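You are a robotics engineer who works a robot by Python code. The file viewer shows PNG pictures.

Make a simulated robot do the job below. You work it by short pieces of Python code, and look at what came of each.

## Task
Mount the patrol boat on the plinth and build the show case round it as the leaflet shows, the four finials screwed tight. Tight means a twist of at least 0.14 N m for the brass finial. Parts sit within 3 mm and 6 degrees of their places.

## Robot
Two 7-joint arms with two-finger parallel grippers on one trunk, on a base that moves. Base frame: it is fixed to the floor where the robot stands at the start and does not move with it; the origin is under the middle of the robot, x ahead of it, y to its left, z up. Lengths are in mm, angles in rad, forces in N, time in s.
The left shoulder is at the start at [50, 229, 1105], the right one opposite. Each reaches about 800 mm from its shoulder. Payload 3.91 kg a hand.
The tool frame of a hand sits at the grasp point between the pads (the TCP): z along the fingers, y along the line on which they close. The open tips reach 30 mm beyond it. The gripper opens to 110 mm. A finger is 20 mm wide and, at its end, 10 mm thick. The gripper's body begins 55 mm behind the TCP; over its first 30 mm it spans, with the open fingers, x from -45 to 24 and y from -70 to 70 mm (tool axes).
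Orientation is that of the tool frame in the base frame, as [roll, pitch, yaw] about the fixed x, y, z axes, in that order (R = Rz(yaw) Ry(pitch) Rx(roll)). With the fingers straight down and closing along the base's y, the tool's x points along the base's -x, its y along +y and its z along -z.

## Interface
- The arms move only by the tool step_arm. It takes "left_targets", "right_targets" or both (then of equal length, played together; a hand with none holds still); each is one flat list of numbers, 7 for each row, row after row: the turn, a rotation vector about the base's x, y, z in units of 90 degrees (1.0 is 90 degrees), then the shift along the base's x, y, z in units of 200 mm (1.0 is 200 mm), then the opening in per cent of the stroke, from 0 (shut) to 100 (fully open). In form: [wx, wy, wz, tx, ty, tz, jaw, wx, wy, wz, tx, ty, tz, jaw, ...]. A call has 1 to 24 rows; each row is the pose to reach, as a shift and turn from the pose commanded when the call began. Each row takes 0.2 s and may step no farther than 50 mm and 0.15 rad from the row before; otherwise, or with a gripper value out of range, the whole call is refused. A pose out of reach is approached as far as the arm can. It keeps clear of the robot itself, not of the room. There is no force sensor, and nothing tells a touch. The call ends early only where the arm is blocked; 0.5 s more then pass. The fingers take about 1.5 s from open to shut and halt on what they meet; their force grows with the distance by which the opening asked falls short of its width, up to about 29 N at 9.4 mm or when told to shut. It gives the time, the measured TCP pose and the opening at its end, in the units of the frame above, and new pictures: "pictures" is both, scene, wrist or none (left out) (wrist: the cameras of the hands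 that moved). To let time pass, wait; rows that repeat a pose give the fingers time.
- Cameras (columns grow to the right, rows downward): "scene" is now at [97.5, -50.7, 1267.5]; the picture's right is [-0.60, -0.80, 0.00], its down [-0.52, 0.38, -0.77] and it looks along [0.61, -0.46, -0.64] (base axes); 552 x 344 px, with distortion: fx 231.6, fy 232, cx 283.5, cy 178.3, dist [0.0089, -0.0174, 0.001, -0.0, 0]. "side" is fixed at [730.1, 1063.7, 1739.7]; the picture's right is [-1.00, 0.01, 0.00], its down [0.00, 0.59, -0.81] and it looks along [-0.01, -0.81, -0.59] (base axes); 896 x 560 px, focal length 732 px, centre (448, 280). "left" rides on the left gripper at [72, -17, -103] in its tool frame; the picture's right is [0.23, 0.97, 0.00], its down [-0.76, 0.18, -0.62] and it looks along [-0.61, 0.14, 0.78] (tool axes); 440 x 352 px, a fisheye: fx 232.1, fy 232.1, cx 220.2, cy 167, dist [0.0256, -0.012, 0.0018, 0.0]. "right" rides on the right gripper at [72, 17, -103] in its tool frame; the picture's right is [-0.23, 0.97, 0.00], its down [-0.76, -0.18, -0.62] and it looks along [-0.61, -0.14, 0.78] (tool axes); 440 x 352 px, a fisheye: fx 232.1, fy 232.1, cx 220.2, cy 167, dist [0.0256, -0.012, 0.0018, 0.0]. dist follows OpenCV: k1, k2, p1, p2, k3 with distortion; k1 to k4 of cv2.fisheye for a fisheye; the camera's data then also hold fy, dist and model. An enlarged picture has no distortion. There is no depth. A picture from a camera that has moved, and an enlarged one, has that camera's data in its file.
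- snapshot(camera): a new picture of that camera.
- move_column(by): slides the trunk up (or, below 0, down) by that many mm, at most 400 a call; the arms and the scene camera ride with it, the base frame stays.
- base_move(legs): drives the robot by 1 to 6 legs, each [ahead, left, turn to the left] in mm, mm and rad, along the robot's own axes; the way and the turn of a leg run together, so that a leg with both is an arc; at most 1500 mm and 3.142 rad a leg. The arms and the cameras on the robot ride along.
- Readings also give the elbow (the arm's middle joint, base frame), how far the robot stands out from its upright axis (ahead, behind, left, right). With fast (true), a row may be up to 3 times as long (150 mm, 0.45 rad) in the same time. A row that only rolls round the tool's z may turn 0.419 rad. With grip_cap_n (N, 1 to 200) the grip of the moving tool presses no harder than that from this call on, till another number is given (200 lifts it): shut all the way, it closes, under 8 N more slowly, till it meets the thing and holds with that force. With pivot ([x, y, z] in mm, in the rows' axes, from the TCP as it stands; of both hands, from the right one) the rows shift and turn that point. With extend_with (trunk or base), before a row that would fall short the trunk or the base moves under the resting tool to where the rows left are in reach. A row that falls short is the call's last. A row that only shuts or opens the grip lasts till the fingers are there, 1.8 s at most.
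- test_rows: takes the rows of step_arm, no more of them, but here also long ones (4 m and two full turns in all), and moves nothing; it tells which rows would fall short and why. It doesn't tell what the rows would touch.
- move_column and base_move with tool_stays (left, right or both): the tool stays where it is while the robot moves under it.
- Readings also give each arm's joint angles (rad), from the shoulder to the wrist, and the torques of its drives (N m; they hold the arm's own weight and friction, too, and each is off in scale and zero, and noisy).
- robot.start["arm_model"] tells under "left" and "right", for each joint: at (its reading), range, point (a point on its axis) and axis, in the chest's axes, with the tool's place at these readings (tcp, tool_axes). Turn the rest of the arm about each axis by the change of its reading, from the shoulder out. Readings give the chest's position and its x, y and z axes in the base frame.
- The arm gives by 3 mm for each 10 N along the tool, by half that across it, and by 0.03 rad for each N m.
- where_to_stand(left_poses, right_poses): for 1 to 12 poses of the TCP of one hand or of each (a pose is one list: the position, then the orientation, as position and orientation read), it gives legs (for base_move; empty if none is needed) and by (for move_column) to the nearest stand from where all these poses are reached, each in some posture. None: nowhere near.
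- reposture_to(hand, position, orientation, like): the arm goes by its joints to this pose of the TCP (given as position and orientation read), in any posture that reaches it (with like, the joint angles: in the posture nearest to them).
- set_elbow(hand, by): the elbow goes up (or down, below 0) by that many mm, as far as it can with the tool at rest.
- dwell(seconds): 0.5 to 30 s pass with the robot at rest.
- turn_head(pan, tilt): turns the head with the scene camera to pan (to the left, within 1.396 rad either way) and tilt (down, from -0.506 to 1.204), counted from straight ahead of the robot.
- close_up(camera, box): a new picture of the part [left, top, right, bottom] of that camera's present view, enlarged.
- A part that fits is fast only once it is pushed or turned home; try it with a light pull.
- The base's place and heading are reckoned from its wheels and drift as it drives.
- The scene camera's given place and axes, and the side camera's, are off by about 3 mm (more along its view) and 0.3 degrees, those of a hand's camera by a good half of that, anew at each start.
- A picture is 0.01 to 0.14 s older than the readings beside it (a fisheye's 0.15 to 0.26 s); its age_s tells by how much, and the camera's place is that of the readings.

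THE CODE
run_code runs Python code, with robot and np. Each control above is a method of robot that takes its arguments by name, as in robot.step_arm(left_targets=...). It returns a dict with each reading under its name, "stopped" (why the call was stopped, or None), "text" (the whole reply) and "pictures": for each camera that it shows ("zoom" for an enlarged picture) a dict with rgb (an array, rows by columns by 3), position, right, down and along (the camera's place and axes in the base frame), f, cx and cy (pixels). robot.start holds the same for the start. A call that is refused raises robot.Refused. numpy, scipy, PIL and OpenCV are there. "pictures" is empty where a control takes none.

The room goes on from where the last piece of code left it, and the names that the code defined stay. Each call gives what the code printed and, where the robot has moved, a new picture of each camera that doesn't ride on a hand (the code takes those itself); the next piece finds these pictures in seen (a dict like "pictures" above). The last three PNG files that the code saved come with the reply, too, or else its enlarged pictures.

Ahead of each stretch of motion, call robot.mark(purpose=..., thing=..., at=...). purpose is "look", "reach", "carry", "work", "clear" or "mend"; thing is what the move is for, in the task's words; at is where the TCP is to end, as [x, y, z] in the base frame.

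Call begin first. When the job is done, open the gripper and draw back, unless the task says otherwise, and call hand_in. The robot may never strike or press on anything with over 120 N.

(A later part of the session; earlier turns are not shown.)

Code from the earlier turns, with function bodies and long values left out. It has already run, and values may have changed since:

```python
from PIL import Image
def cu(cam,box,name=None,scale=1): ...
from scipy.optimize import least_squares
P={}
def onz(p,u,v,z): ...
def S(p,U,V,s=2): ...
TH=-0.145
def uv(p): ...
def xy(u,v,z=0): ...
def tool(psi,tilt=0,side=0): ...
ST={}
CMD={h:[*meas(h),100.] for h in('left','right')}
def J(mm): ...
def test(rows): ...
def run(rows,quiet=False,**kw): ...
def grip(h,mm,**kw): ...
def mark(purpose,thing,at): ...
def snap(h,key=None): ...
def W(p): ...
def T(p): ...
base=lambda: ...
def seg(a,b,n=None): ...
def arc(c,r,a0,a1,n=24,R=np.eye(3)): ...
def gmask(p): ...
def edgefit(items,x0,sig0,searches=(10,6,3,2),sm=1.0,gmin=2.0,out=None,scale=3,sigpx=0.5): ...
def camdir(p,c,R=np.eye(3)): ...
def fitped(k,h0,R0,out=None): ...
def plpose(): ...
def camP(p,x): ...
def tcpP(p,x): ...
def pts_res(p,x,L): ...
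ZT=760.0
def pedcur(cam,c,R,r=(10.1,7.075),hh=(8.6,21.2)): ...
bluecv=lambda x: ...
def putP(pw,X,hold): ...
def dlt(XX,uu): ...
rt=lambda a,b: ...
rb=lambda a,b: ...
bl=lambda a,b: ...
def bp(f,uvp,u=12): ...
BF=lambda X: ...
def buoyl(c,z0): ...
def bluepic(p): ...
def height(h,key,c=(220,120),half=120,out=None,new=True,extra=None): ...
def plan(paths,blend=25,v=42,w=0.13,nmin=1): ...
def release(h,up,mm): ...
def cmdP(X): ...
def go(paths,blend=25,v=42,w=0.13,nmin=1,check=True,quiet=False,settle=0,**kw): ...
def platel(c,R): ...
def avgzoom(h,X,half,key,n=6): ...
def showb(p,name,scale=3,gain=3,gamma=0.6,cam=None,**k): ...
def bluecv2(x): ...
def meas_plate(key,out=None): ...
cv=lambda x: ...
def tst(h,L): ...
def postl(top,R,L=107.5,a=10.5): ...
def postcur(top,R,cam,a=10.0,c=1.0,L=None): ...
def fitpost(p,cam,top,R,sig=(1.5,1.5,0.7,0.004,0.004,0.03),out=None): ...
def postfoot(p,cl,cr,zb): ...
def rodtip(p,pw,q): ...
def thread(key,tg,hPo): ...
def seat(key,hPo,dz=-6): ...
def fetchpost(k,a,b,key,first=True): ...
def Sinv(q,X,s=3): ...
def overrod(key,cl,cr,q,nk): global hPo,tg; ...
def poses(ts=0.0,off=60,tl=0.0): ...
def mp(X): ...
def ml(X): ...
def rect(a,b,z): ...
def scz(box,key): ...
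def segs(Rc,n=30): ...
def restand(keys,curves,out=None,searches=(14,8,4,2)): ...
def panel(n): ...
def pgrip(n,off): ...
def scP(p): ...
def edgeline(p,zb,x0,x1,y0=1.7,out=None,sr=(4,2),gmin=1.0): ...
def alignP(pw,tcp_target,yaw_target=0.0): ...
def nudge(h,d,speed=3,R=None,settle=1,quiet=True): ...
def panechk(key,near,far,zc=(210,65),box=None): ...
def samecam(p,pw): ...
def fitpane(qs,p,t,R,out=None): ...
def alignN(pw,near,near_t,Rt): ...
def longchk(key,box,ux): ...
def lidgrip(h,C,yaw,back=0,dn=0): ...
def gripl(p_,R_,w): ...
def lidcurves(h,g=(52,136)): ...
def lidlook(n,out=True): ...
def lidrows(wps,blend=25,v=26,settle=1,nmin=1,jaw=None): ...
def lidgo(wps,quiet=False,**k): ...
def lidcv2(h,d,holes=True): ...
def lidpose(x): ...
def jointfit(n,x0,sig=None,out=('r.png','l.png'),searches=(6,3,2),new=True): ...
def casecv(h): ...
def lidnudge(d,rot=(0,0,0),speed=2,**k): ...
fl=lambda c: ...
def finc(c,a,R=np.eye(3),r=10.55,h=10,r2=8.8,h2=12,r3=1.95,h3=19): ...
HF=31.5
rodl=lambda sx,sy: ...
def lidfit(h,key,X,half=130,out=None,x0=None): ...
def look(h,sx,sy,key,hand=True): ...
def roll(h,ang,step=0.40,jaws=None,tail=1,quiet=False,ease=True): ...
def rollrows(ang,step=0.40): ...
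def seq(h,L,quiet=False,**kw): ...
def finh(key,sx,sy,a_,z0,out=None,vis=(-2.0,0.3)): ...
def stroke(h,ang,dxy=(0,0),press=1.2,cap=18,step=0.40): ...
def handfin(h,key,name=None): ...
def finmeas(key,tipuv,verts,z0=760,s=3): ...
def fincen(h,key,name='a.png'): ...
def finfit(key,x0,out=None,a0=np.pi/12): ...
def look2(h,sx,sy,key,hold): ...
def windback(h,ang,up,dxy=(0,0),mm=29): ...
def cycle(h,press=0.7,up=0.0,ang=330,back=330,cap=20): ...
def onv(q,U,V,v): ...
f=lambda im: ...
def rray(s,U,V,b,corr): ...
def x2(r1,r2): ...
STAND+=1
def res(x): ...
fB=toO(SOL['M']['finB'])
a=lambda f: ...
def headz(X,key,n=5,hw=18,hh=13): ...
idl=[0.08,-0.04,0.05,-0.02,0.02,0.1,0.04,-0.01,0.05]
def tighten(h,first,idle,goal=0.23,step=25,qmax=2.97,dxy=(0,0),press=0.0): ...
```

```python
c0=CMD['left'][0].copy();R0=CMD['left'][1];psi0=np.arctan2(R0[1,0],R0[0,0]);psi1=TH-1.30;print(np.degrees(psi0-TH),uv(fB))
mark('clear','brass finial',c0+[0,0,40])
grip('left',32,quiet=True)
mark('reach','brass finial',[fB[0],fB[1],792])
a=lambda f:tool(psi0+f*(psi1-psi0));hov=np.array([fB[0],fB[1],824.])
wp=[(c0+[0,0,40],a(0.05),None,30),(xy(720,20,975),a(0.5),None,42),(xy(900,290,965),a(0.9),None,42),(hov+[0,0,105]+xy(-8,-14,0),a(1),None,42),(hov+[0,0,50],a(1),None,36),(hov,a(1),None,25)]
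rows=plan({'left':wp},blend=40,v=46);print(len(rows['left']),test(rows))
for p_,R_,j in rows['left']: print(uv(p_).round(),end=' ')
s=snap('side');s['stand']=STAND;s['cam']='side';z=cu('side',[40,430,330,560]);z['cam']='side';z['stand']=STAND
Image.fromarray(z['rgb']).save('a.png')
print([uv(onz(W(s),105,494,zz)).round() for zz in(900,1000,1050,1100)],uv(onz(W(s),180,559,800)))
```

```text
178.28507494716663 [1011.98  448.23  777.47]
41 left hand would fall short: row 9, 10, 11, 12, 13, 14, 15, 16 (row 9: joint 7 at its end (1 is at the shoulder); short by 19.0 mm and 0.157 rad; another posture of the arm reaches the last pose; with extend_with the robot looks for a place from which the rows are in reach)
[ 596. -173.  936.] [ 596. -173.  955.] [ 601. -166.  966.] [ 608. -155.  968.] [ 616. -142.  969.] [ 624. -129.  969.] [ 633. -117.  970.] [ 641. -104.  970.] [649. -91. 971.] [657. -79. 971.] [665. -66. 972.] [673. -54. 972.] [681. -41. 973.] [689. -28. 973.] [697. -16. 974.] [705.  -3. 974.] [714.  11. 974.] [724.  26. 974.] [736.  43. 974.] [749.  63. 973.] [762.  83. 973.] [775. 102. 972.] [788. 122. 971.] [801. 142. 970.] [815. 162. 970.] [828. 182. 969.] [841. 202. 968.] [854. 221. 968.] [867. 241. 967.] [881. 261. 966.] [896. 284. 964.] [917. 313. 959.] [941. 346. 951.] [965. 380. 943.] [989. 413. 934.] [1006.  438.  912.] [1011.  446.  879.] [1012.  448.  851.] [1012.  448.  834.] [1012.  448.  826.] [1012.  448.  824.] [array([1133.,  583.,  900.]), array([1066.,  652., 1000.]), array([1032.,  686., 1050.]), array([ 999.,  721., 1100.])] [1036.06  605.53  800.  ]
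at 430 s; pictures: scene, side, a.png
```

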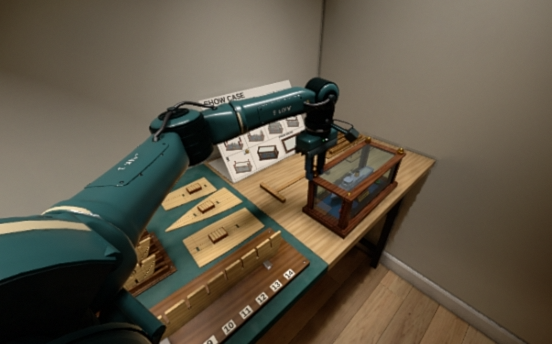

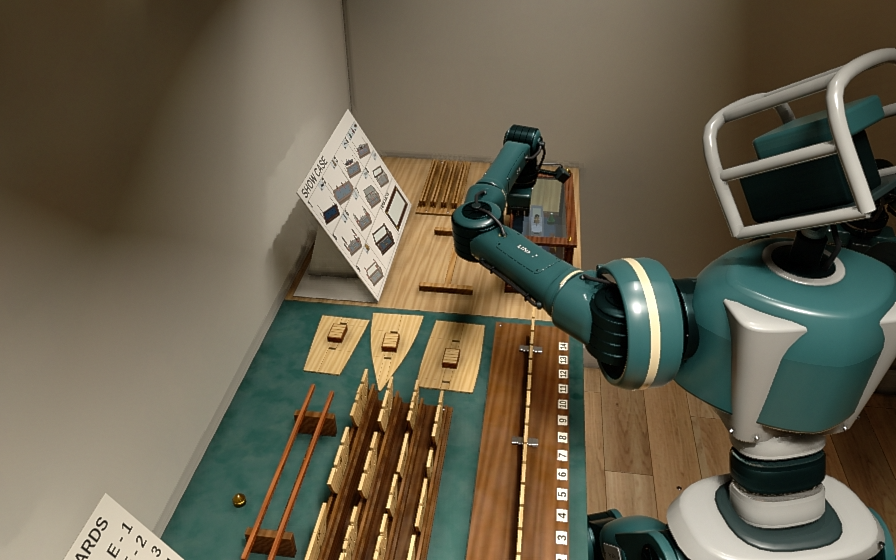

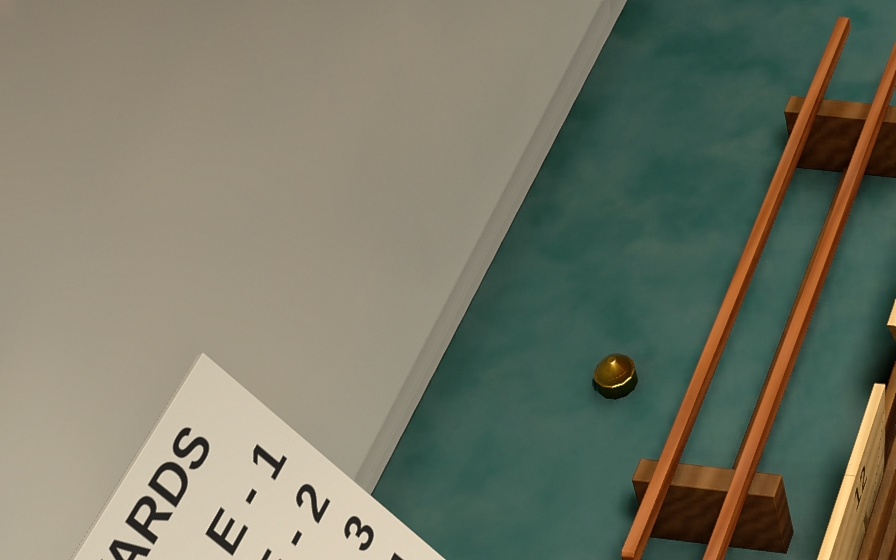

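```python
psi0-=2*np.pi
wp=[(c0+[0,0,40],a(0.06),None,30),(xy(720,20,975),a(0.45),None,44),(xy(900,290,965),a(0.88),None,44),(hov+[0,0,105]+xy(-8,-14,0),a(1),None,44),(hov+[0,0,50],a(1),None,40),(hov,a(1),None,28)]
rows=plan({'left':wp},blend=40,v=46,w=0.145);print(len(rows['left']));tt=test(rows);print(tt);assert 'short' not in tt
rows['left']+=[rows['left'][-1]]*(2 if len(rows['left'])<23 else 1);run(rows)
p=avgzoom('left',[fB[0],fB[1],770],40,'l156',n=4)
showb(p,'a.png',3,1.3,0.7,lines=fl(fB))
```

```text
24
every row is in reach
left p [1065.8  296.8  823.5] err [-0.33 -0.5  -0.5 ] rot [ 0.02  0.27 -0.17] w 32.0 q [ 1.67  1.88 -1.94  0.78 -1.39  1.36 -1.09] elbow uv [ 722.  492. 1074.] tq [-1.64 -0.66  4.32 -0.23 -0.05  0.15  0.07]
t 435.8 base [258.5, 302.4, -1.475] chest [258.6, 303.1, 1089.5]
at 436 s; pictures: scene, side, a.png
```

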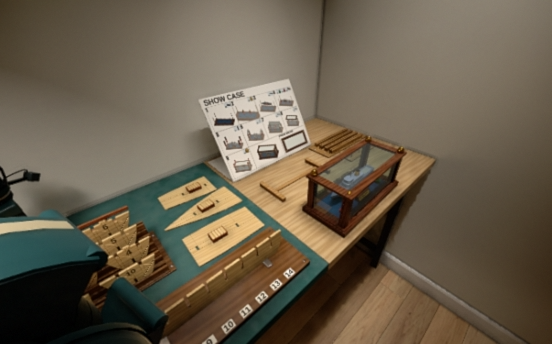

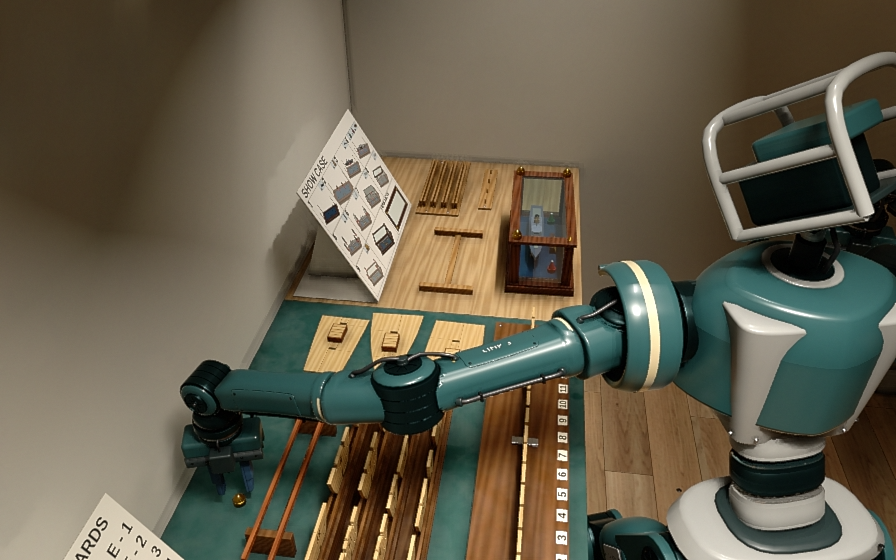

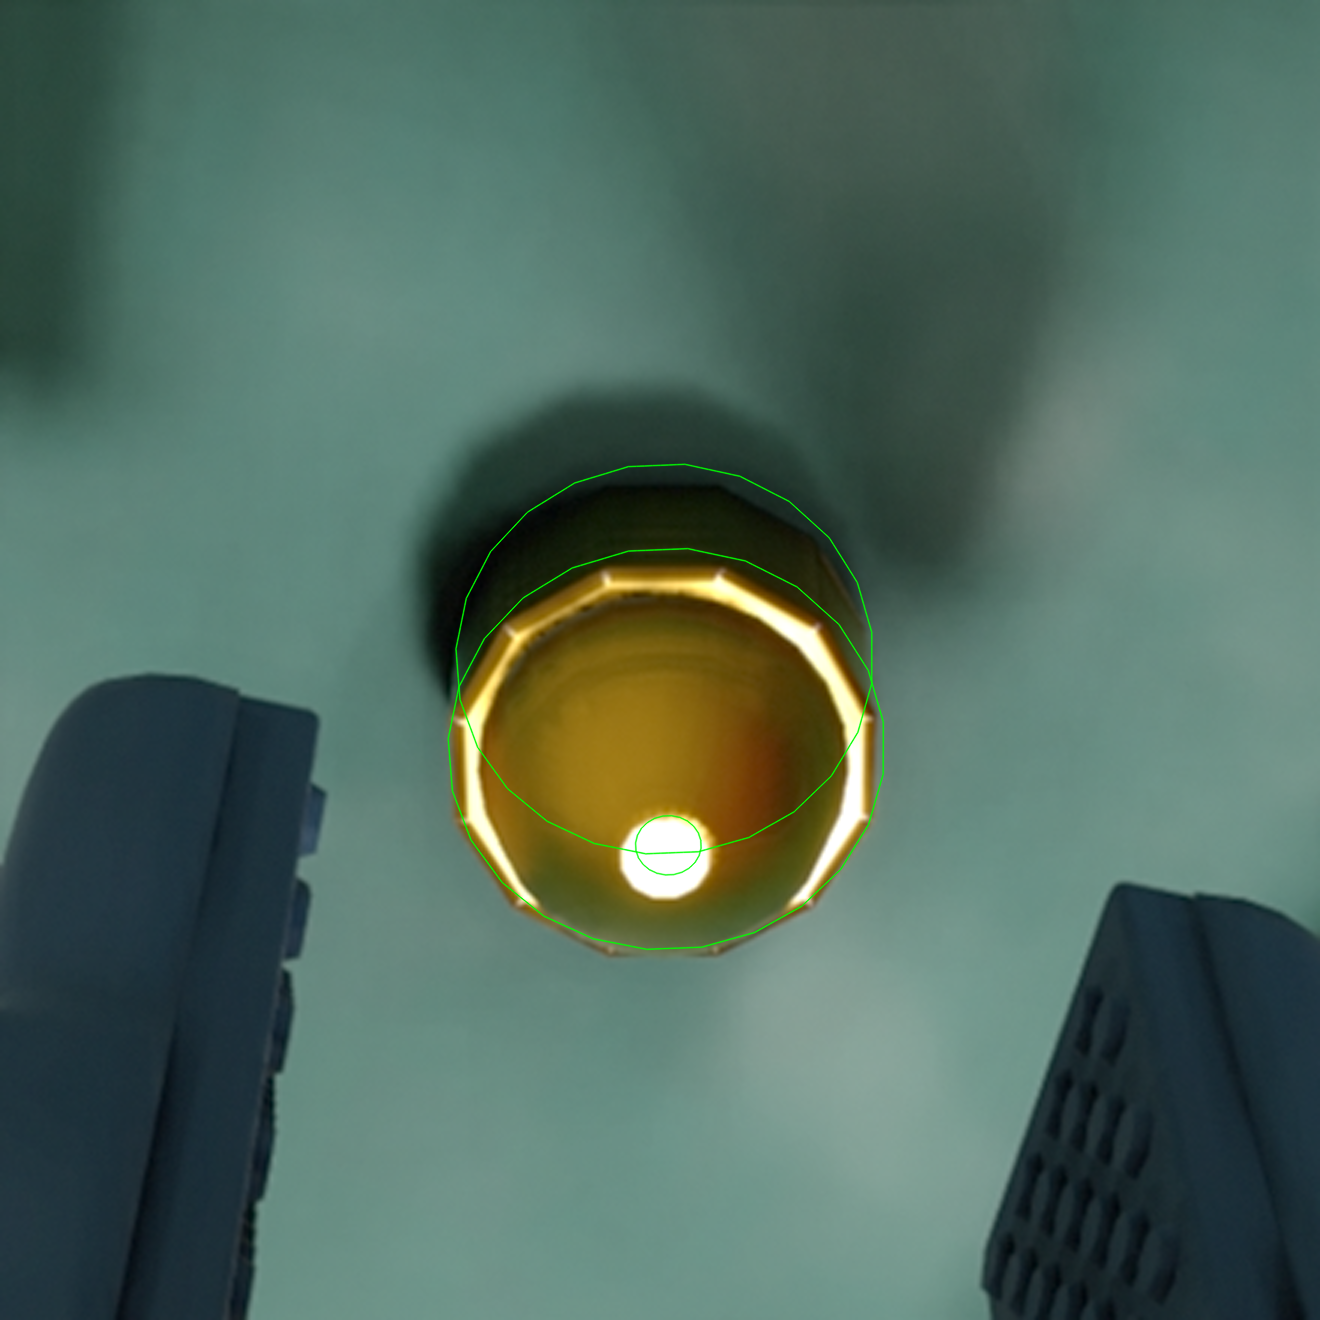

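```python
tipB,psg,t=finmeas('l156',(666,858),[(605,573),(722,570),(820,624),(872,717),(508,628),(457,720),(867,818),(460,820)])
if psg>psi1+0.1: psg-=np.pi/6
g=CMD['left'][0]+(tipB-t)*[1,1,0];g[2]=ZT+32.0;print(np.degrees(psg-TH))
go({'left':[(g,tool(psg),J(30),20)]},settle=2)
handfin('left','l157','a.png');print(P['l157']['tcp'][0])
```

```text
tip [1065.98  297.95  779.  ] tcp [1066.21  296.99  823.69] radii [10.21 10.3  10.27 10.16 10.21 10.13 10.12 10.19] flat turn deg 13.4
-91.17512421817064
left p [1064.4  298.4  791.6] err [-1.49  0.14 -0.4 ] rot [0.2  0.17 0.13] w 30.0 q [ 1.74  1.84 -2.15  0.73 -1.29  1.27 -1.4 ] elbow uv [ 727.  484. 1066.] tq [-1.25 -1.87  4.4  -0.5  -0.05  0.15  0.05]
t 437.1 base [258.5, 302.4, -1.475] chest [258.7, 303.1, 1089.5]
[1065.61  298.63  791.29]
at 437 s; pictures: scene, side, a.png
```

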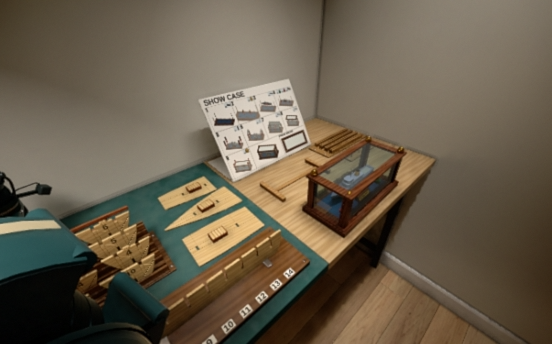

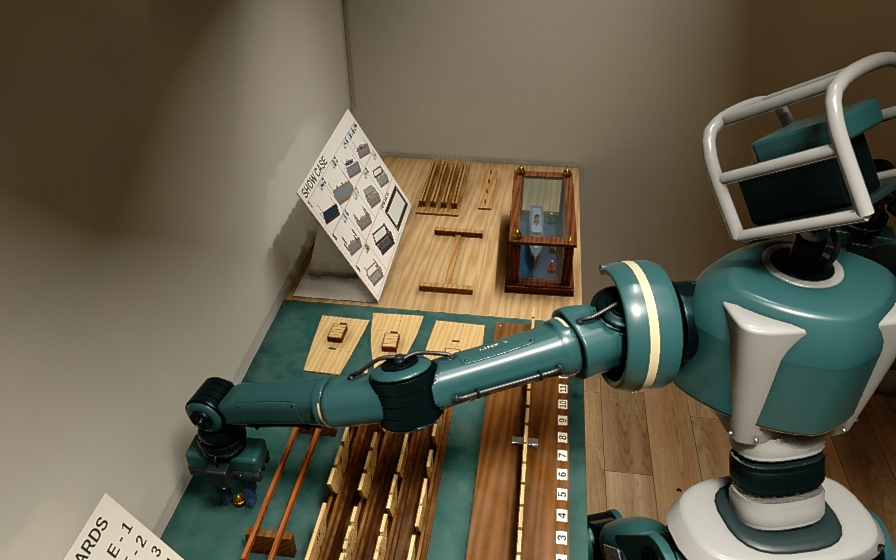

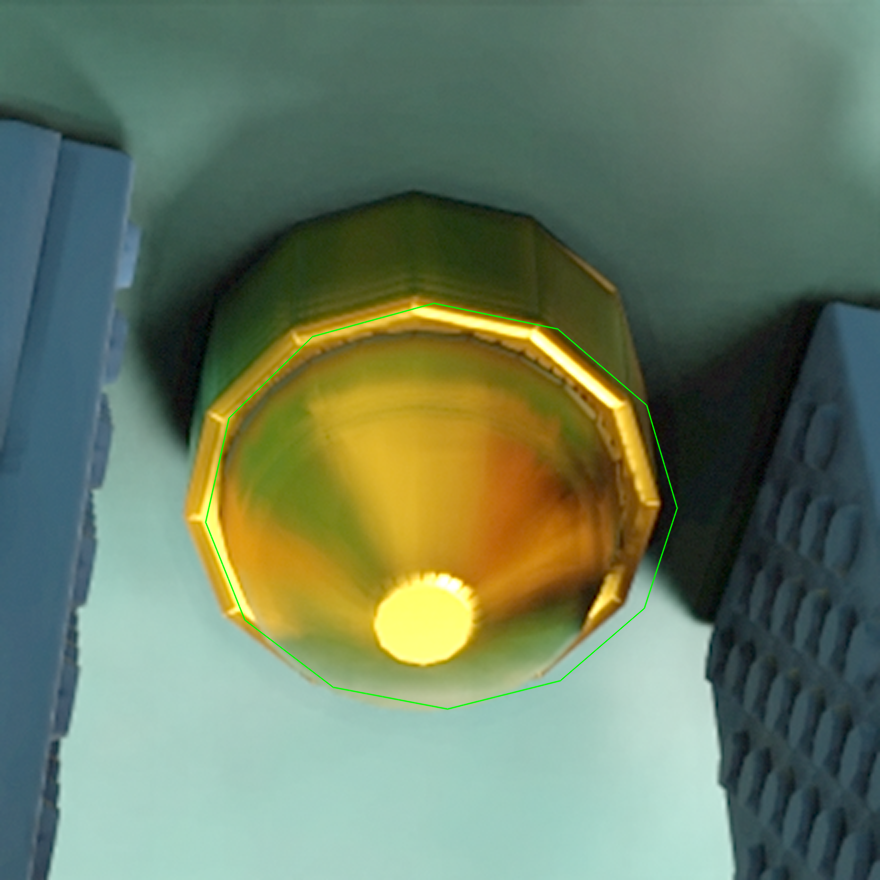

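```python
grip('left',0,grip_cap_n=20)
hold=np.array([0.2,0,31.4]);c0=CMD['left'][0].copy();R0=CMD['left'][1];psi0=np.arctan2(R0[1,0],R0[0,0]);psi1=TH+0.72;print(psi1-psi0)
assert 19<ST['left_width']<20.6
a=lambda f:tool(psi0+f*(psi1-psi0));hov=cmdP([-56,146,120.3+24])-a(1)@hold
mark('carry','brass finial',cmdP([-56,146,114.3])-a(1)@hold)
wp=[(c0+[0,0,25],a(0.01),None,30),(c0+[0,0,140],a(0.13),None,44),(xy(870,300,965),a(0.36),None,46),(xy(620,10,978),a(0.75),None,46),(hov+[0,0,12]+xy(14,20,0),a(0.96),None,46),(hov,a(1),None,25)]
rows=plan({'left':wp},blend=45,v=47,w=0.145);print(len(rows['left']));tt=test(rows);print(tt);assert 'short' not in tt
rows['left']+=[rows['left'][-1]]*max(1,min(2,24-len(rows['left'])));run(rows)
print(ST["left joints allow a turn about the tool's z of"])
look2('left',-1,1,'l158',hold)
```

```text
left p [1064.3  298.8  791.7] err [-1.59  0.54 -0.3 ] rot [0.2  0.17 0.13] w 19.7 q [ 1.74  1.85 -2.15  0.74 -1.29  1.27 -1.4 ] elbow uv [ 725.  481. 1066.] tq [-1.22 -2.06  4.07 -0.52 -0.03  0.03  0.12]
t 438.0 base [258.5, 302.4, -1.475] chest [258.7, 303.2, 1089.4]
2.3113061135218986
25
every row is in reach
left p [ 452.8 -241.1  958.2] err [-1.09  0.97 -0.99] rot [-0.25 -0.1   0.  ] w 19.6 q [ 1.55  0.41 -1.35  1.23 -1.66  1.77  2.85] elbow uv [ 622.   89. 1092.] tq [15.82 -0.06  5.9   0.97 -0.01  0.16  0.03]
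t 444.6 base [258.5, 302.5, -1.475] chest [258.7, 302.7, 1091.4]
[5.76, -0.175]
tcp [-56.38 147.   175.32] bottom [-56.13 147.   143.92] cmd [-56.15 145.87 175.7 ]
at 445 s; pictures: scene, side, a.png, b.png
```

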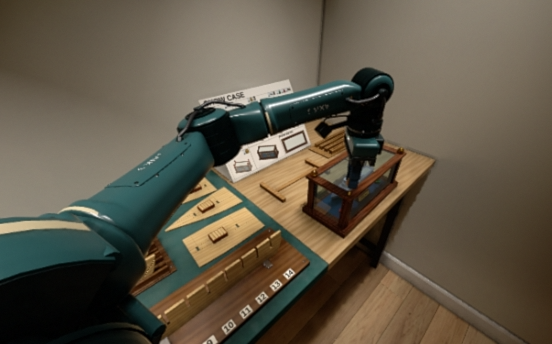

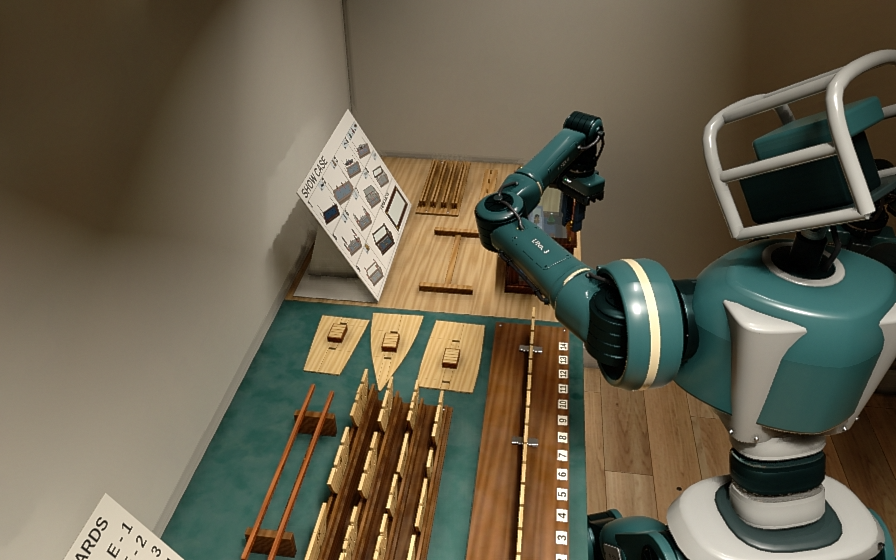

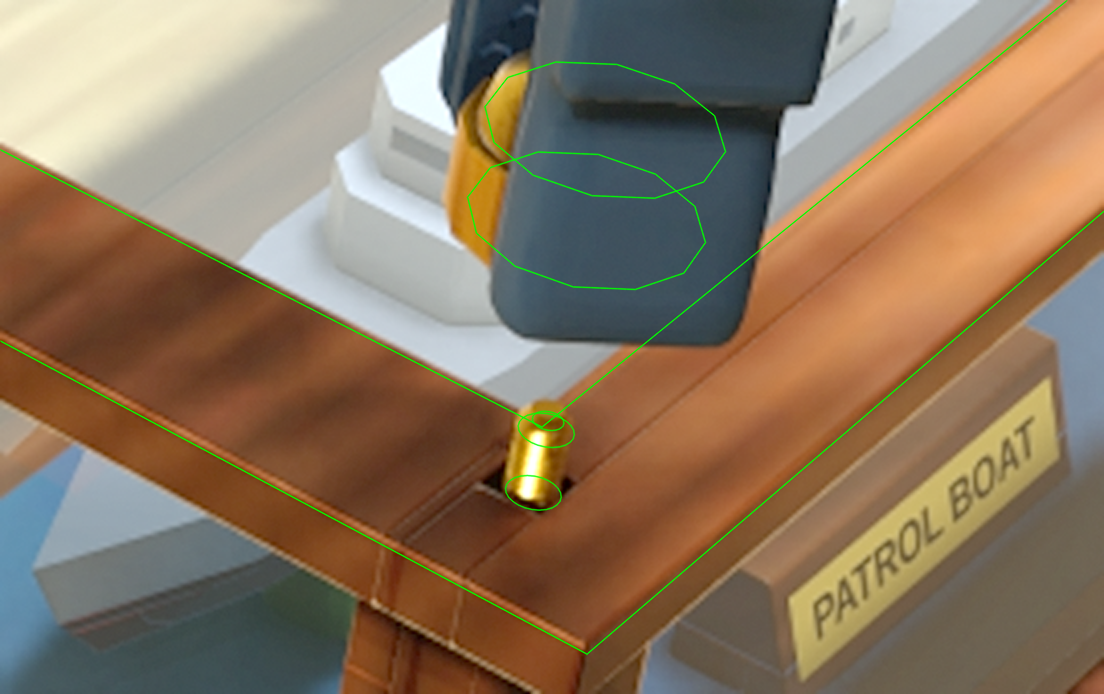

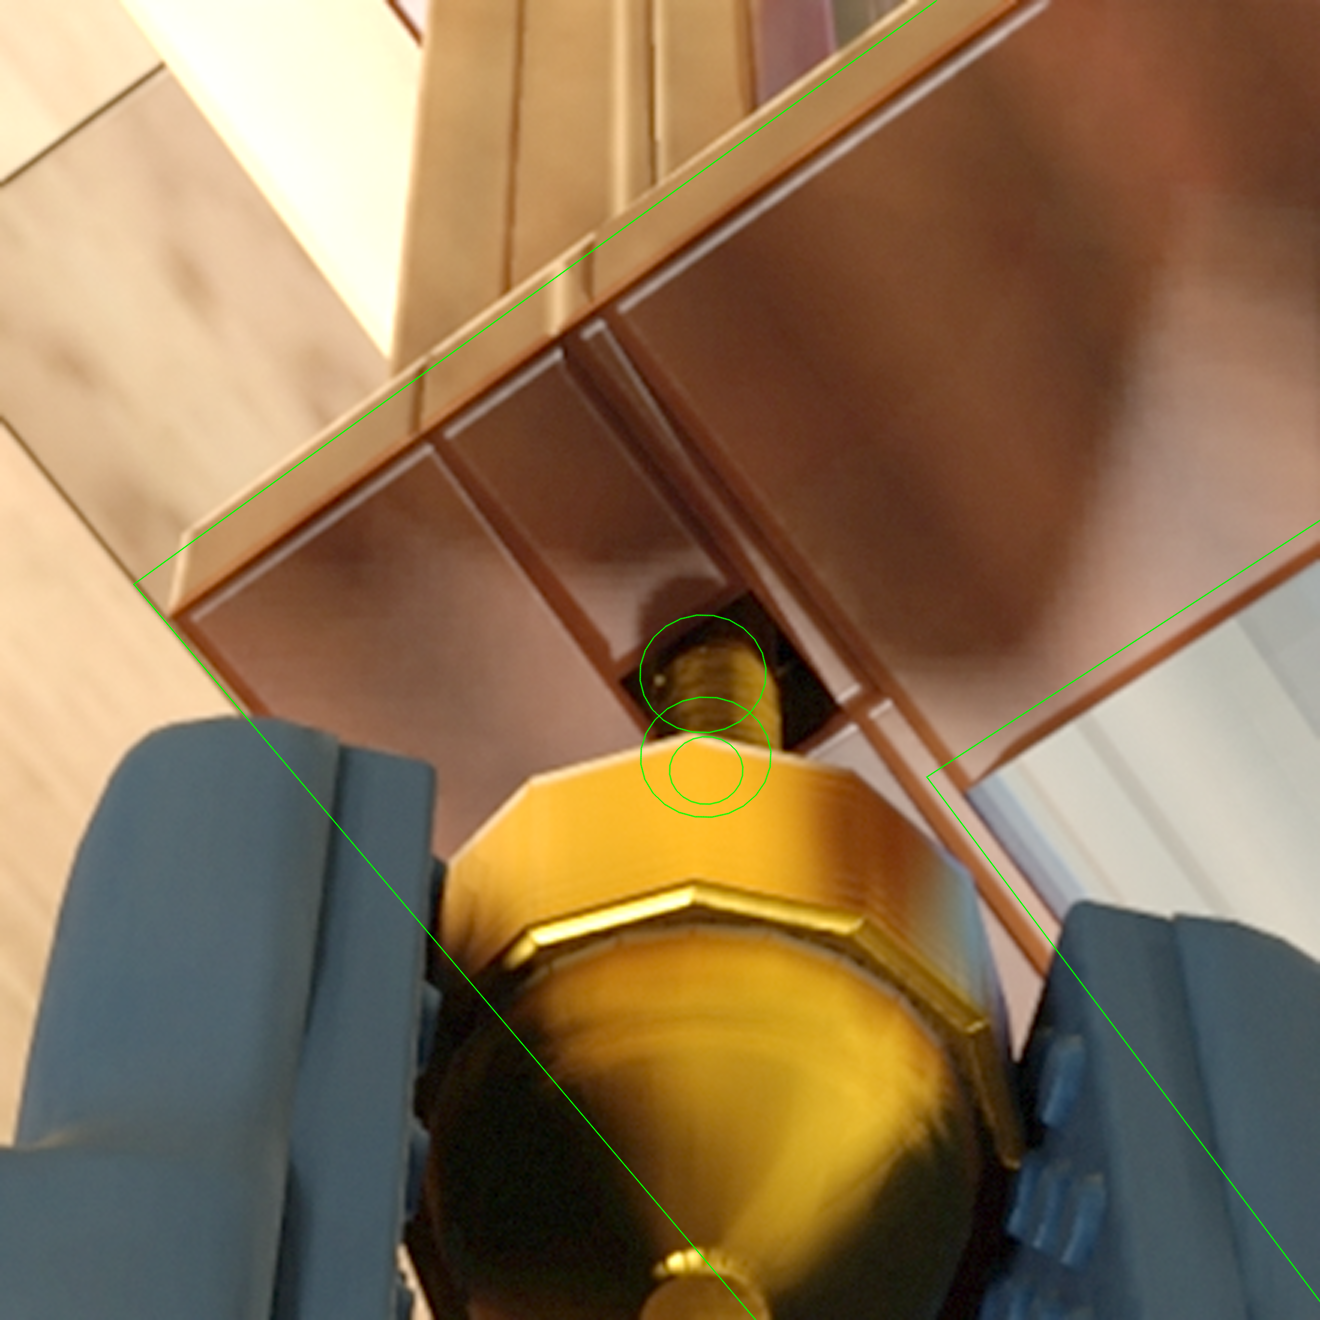

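```python
p=P['l158'];qt=T(p);t,R=tcpP(p,np.zeros(6))
for z in(31,32):print([onz(*S(qt,U,V,3),z) for U,V in((695,738),(533,778),(853,772),(968,868))])
for z in(55,56): print('rod side',onz(*S(qt,717,740,3),z),'hole',onz(*S(qt,730,694,3),z+7.5))
print(R[:,0],R[:,1],R[:,2])
handfin('left','l159','a.png');
```

```text
[array([11.94, -2.82, 31.  ]), array([ 9.4, -7.6, 31. ]), array([11.94,  2.42, 31.  ]), array([ 9.48,  6.95, 31.  ])]
[array([11.48, -2.71, 32.  ]), array([ 8.92, -7.52, 32.  ]), array([11.47,  2.58, 32.  ]), array([ 9.  ,  7.14, 32.  ])]
rod side [ 0.97  0.84 55.  ] hole [-0.47  1.8  62.5 ]
rod side [ 0.5   0.96 56.  ] hole [-0.92  1.93 63.5 ]
[ 0.75  0.66 -0.  ] [ 0.66 -0.75  0.01] [ 0. -0. -1.]
at 445 s; pictures: a.png
```

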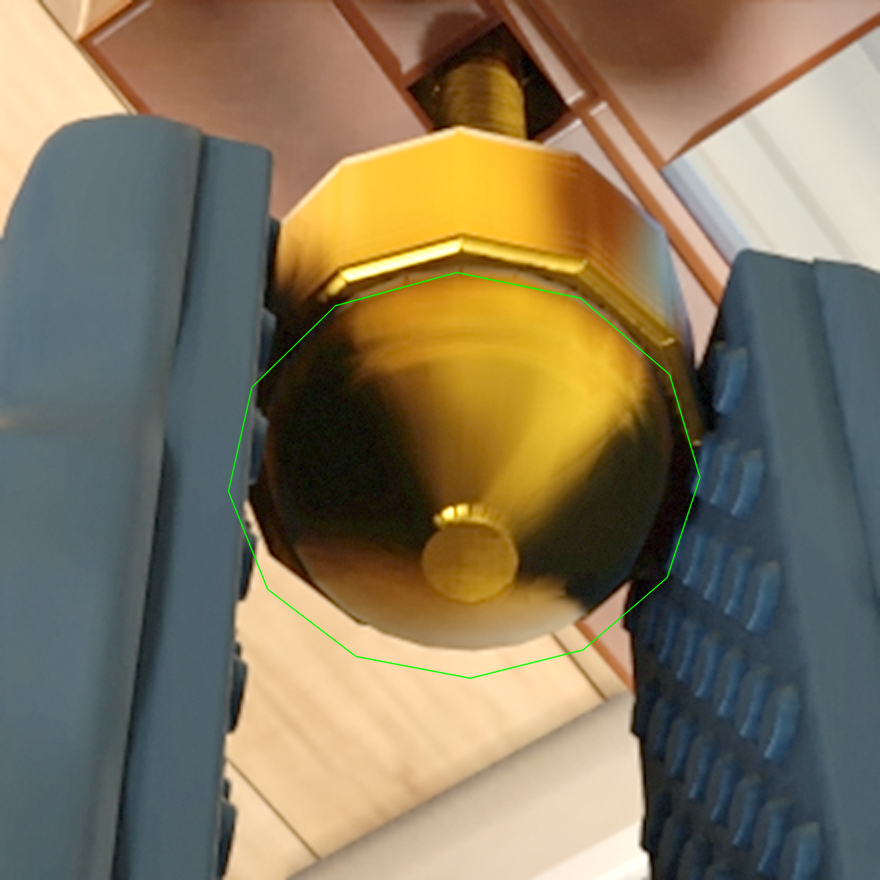

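```python
hold=np.array([1.75,-0.15,31.4]);d=R@np.array([-2.4,1.0,0])
nudge('left',[d[0],d[1],-20.5],speed=12,settle=2,quiet=False)
look2('left',-1,1,'l160',hold)
```

```text
left p [ 452.2 -243.4  938.9] err [-0.22  0.82  0.21] rot [-0.25 -0.1   0.  ] w 19.6 q [ 1.52  0.41 -1.36  1.22 -1.68  1.73  2.84] elbow uv [ 620.   87. 1082.] tq [15.36  0.    5.71  1.17  0.    0.11  0.  ]
t 445.6 base [258.5, 302.5, -1.475] chest [258.8, 302.7, 1091.4]
tcp [-57.05 144.22 154.78] bottom [-55.73 145.34 123.37] cmd [-57.31 143.54 155.2 ]
at 446 s; pictures: scene, side, a.png, b.png
```

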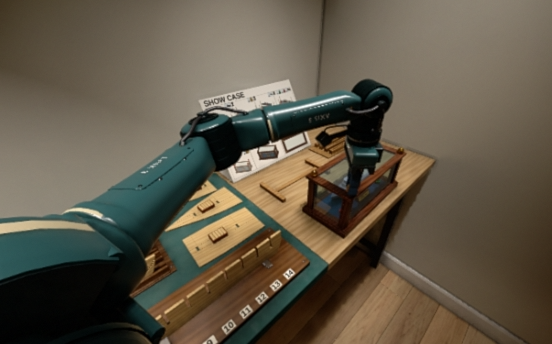

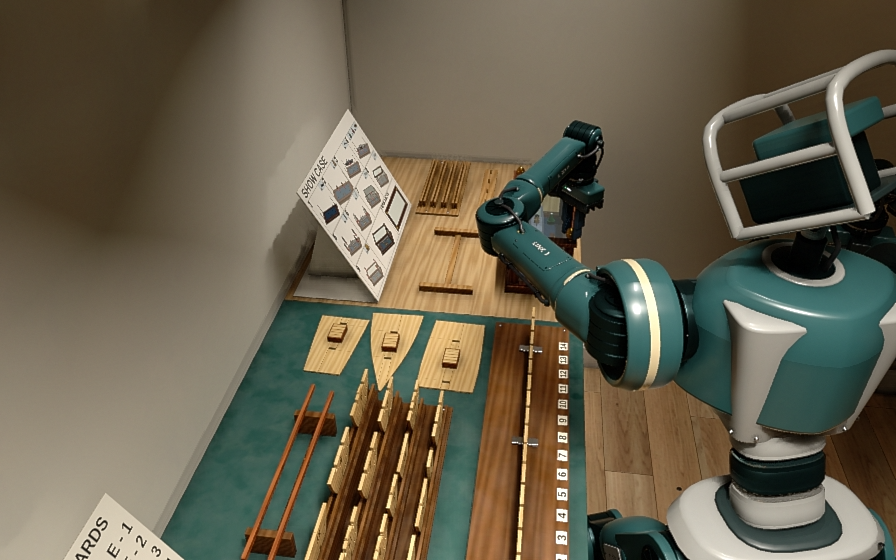

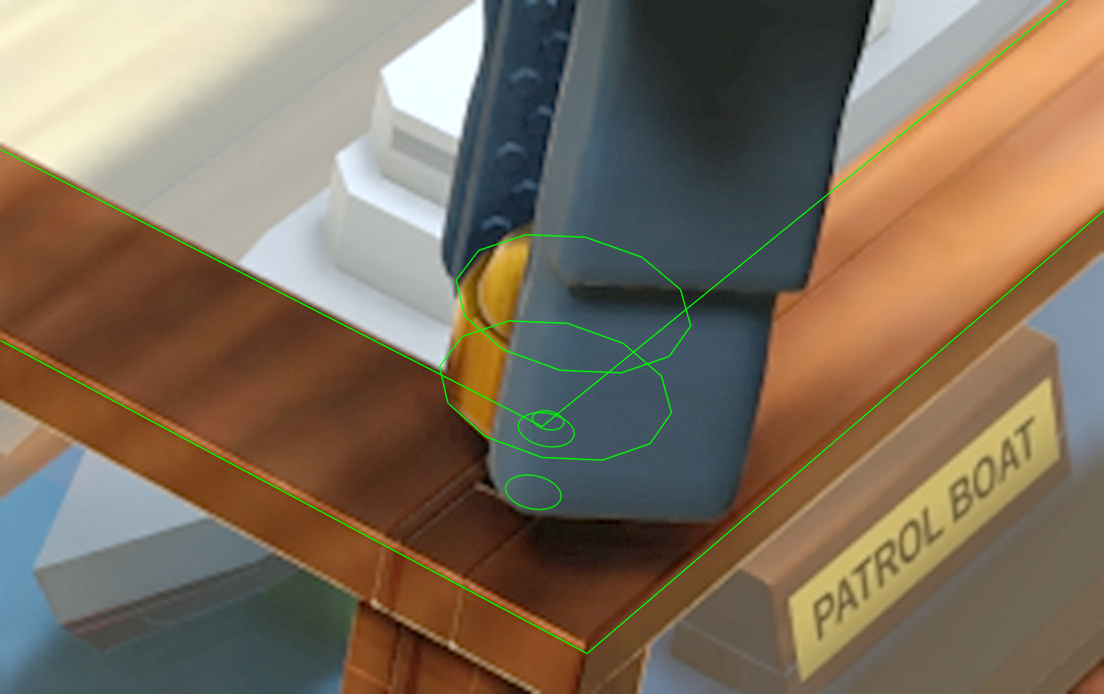

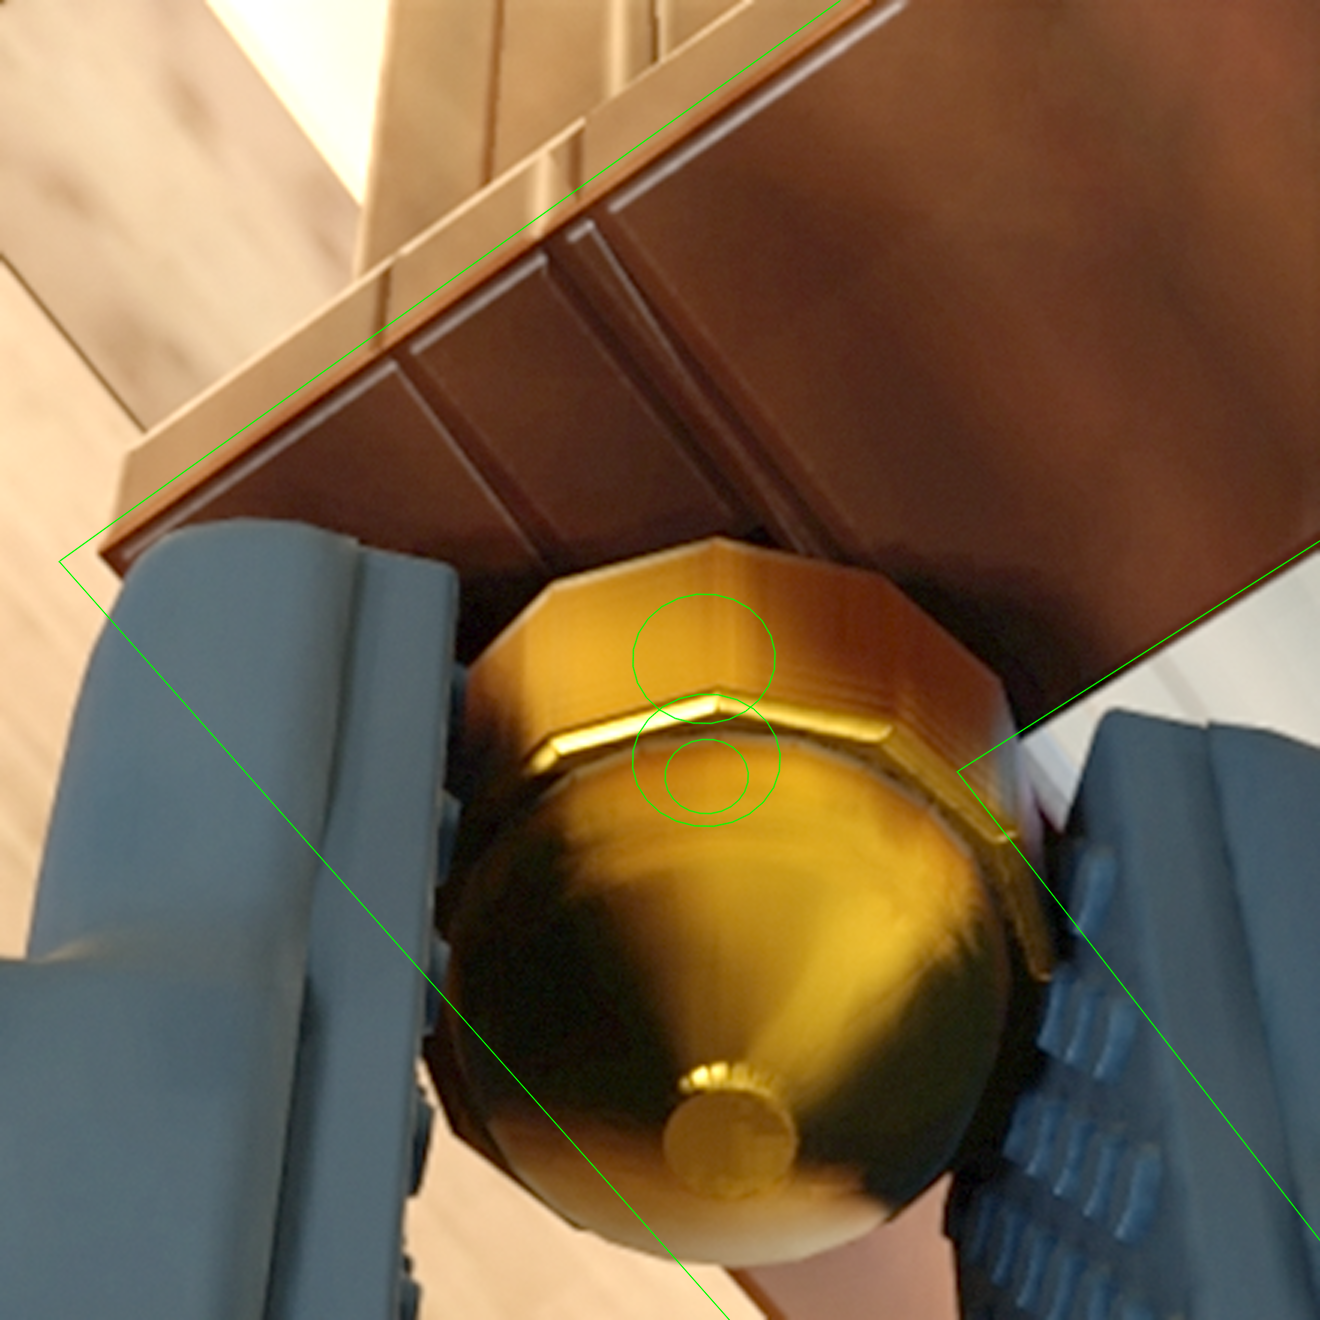

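```python
A=[(172,615),(430,447),(447,436),(560,353),(602,322),(620,310)];B=[(103,553),(396,364),(414,351),(545,257),(592,222),(612,208)]
q1=T(P['l158']);q2=T(P['l160']);X=np.array([onz(*S(q1,*a_,3),63) for a_ in A])
so=least_squares(lambda d:np.concatenate([Sinv(q2,x+d,3)-np.array(b) for x,b in zip(X,B)]+[[(d[2]+20.5)*2]]),[0,0,-20.]);print(so.x,so.fun.round(1))
off=np.array([-0.4,0.9,0])+so.x*[1,1,0]-[1.75,-0.15,0];print('rod-finial',off)
assert np.hypot(*off[:2])<1.3
d=R@off*0.7
nudge('left',[d[0],d[1],-9.2],speed=5,quiet=False)
look2('left',-1,1,'l161',hold)
```

```text
[  4.08  -1.79 -20.9 ] [-0.4 -0.9 -0.3 -0.6  1.1  0.  -1.   0.4  0.   0.3  0.6  0.7 -0.8]
rod-finial [ 1.93 -0.74  0.  ]
Traceback (most recent call last):
  File "code224", line 5, in <module>
    assert np.hypot(*off[:2])<1.3
           ^^^^^^^^^^^^^^^^^^^^^^
AssertionError
at 446 s; pictures: none, as the robot has not moved
```

```python
d=R@np.array([0.75,-0.35,0])
go({'left':[(CMD['left'][0]+plpose()[1]@np.array([d[0],d[1],-1.5]),None,None,3),(CMD['left'][0]+plpose()[1]@np.array([d[0],d[1],-8.8]),None,None,4)]},blend=1,settle=1)
look2('left',-1,1,'l161',hold)
```

```text
left p [ 453.  -243.1  929.7] err [ 0.14  0.42 -0.19] rot [-0.09 -0.13 -0.  ] w 19.7 q [ 1.51  0.41 -1.37  1.23 -1.69  1.72  2.84] elbow uv [ 622.   91. 1076.] tq [15.28  0.1   5.96  1.23 -0.24  0.06  0.01]
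t 446.7 base [258.5, 302.5, -1.475] chest [258.7, 302.9, 1091.4]
tcp [-57.22 145.06 146.59] bottom [-55.93 146.3  115.19] cmd [-56.97 144.3  146.4 ]
at 447 s; pictures: scene, side, a.png, b.png
```

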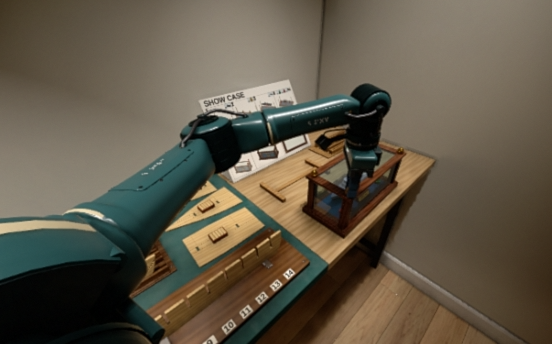

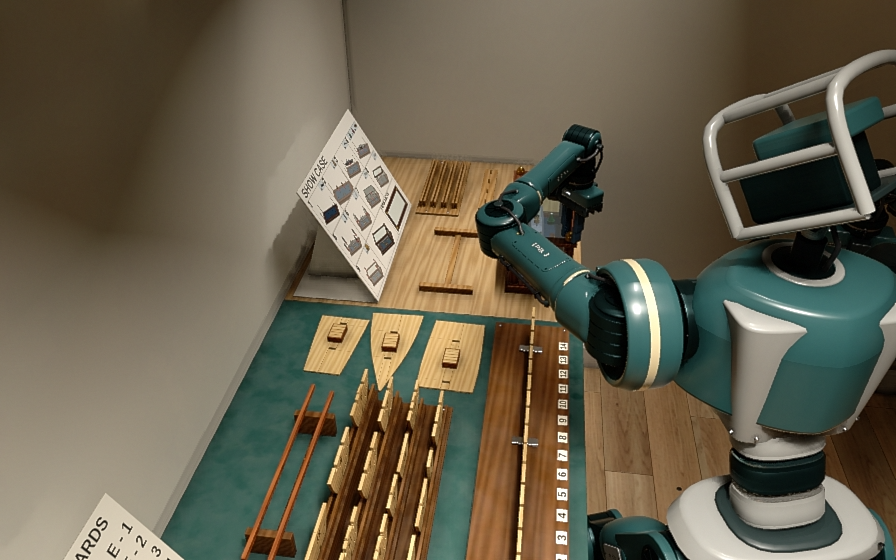

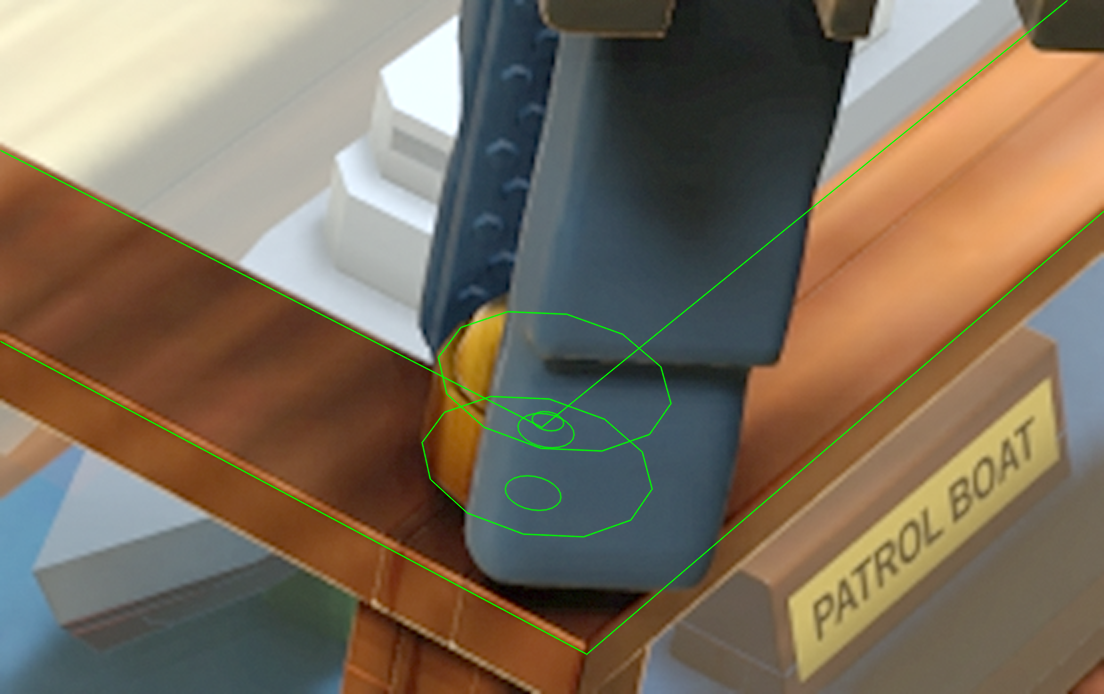

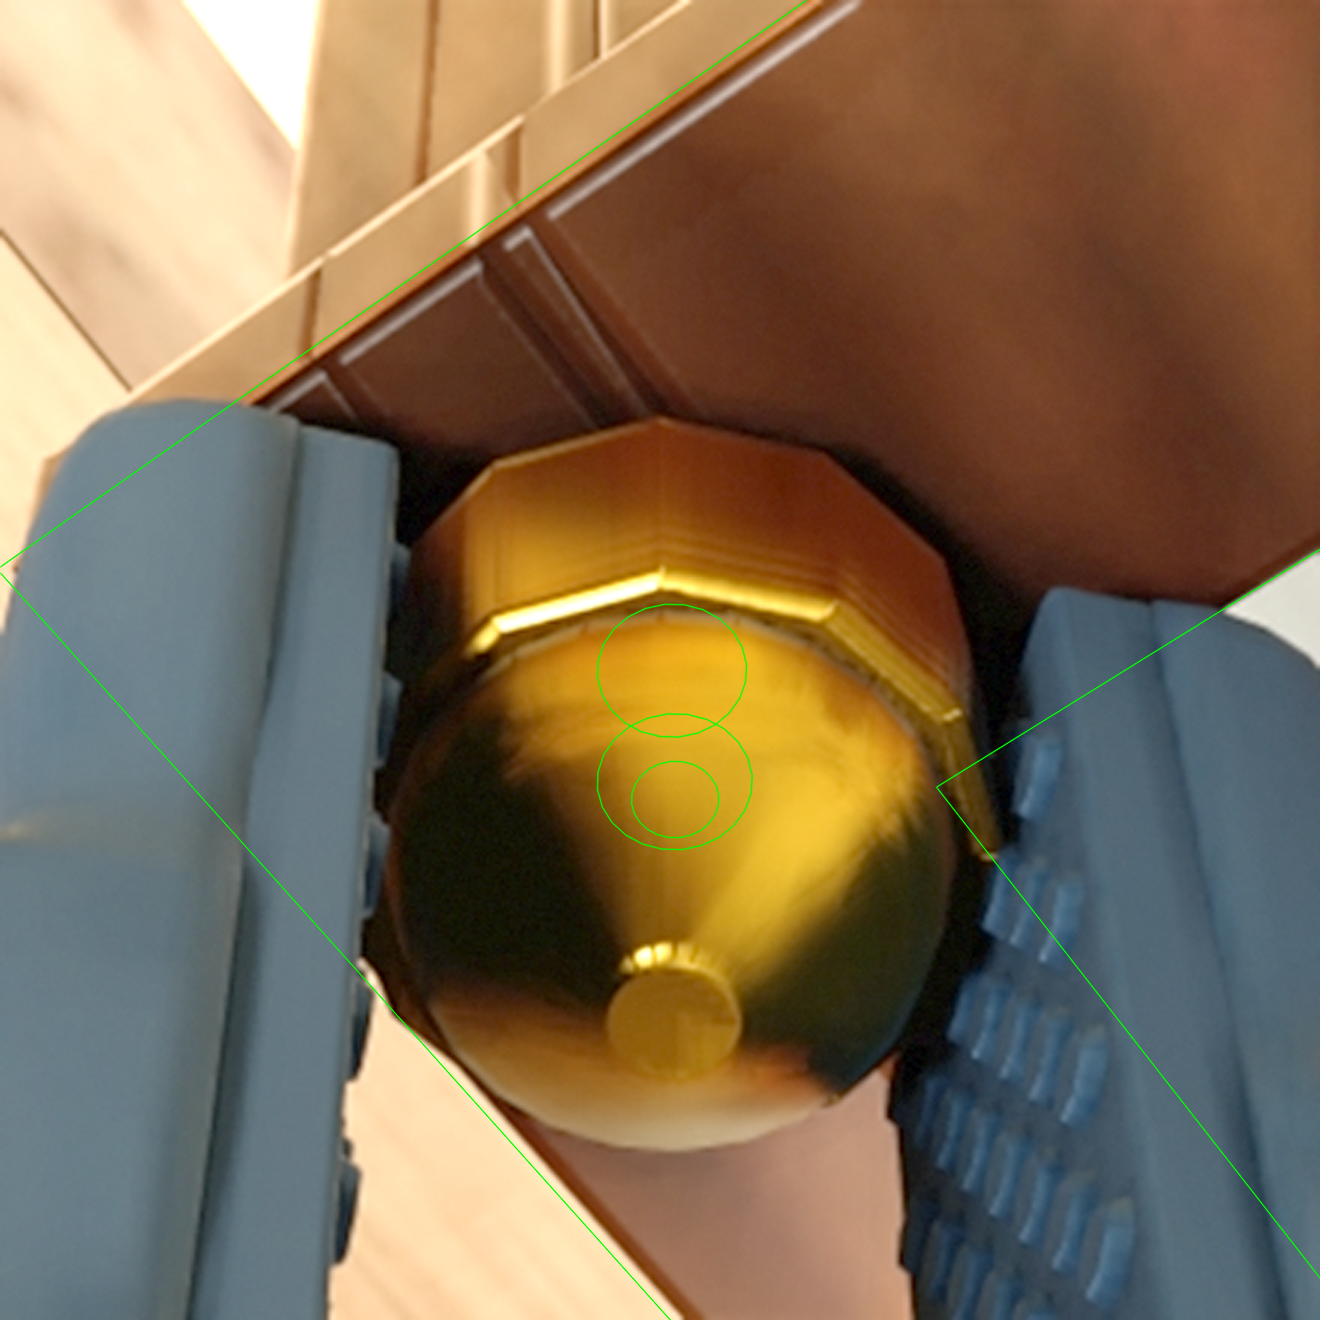

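```python
mark('work','brass finial',cmdP([-56,146,111.8+HF]))
d=CMD['left'][1]@np.array([1.5,0,0]);jo=J(26)
seq('left',[(0,0*d,jo),(0,d,jo),(0,d,jo),(0,d,0)],grip_cap_n=20)
handfin('left','l162','b.png');
```

```text
left p [ 453.7 -242.9  929.2] err [-0.42 -0.2  -0.69] rot [ 0.12 -0.13 -0.17] w 19.7 q [ 1.51  0.42 -1.37  1.23 -1.69  1.72  2.84] elbow uv [ 622.   90. 1077.] tq [15.89  1.32  5.75  0.96 -0.5   0.01  0.04]
t 448.4 base [258.4, 302.5, -1.475] chest [258.6, 303.0, 1091.4]
at 448 s; pictures: scene, side, b.png
```

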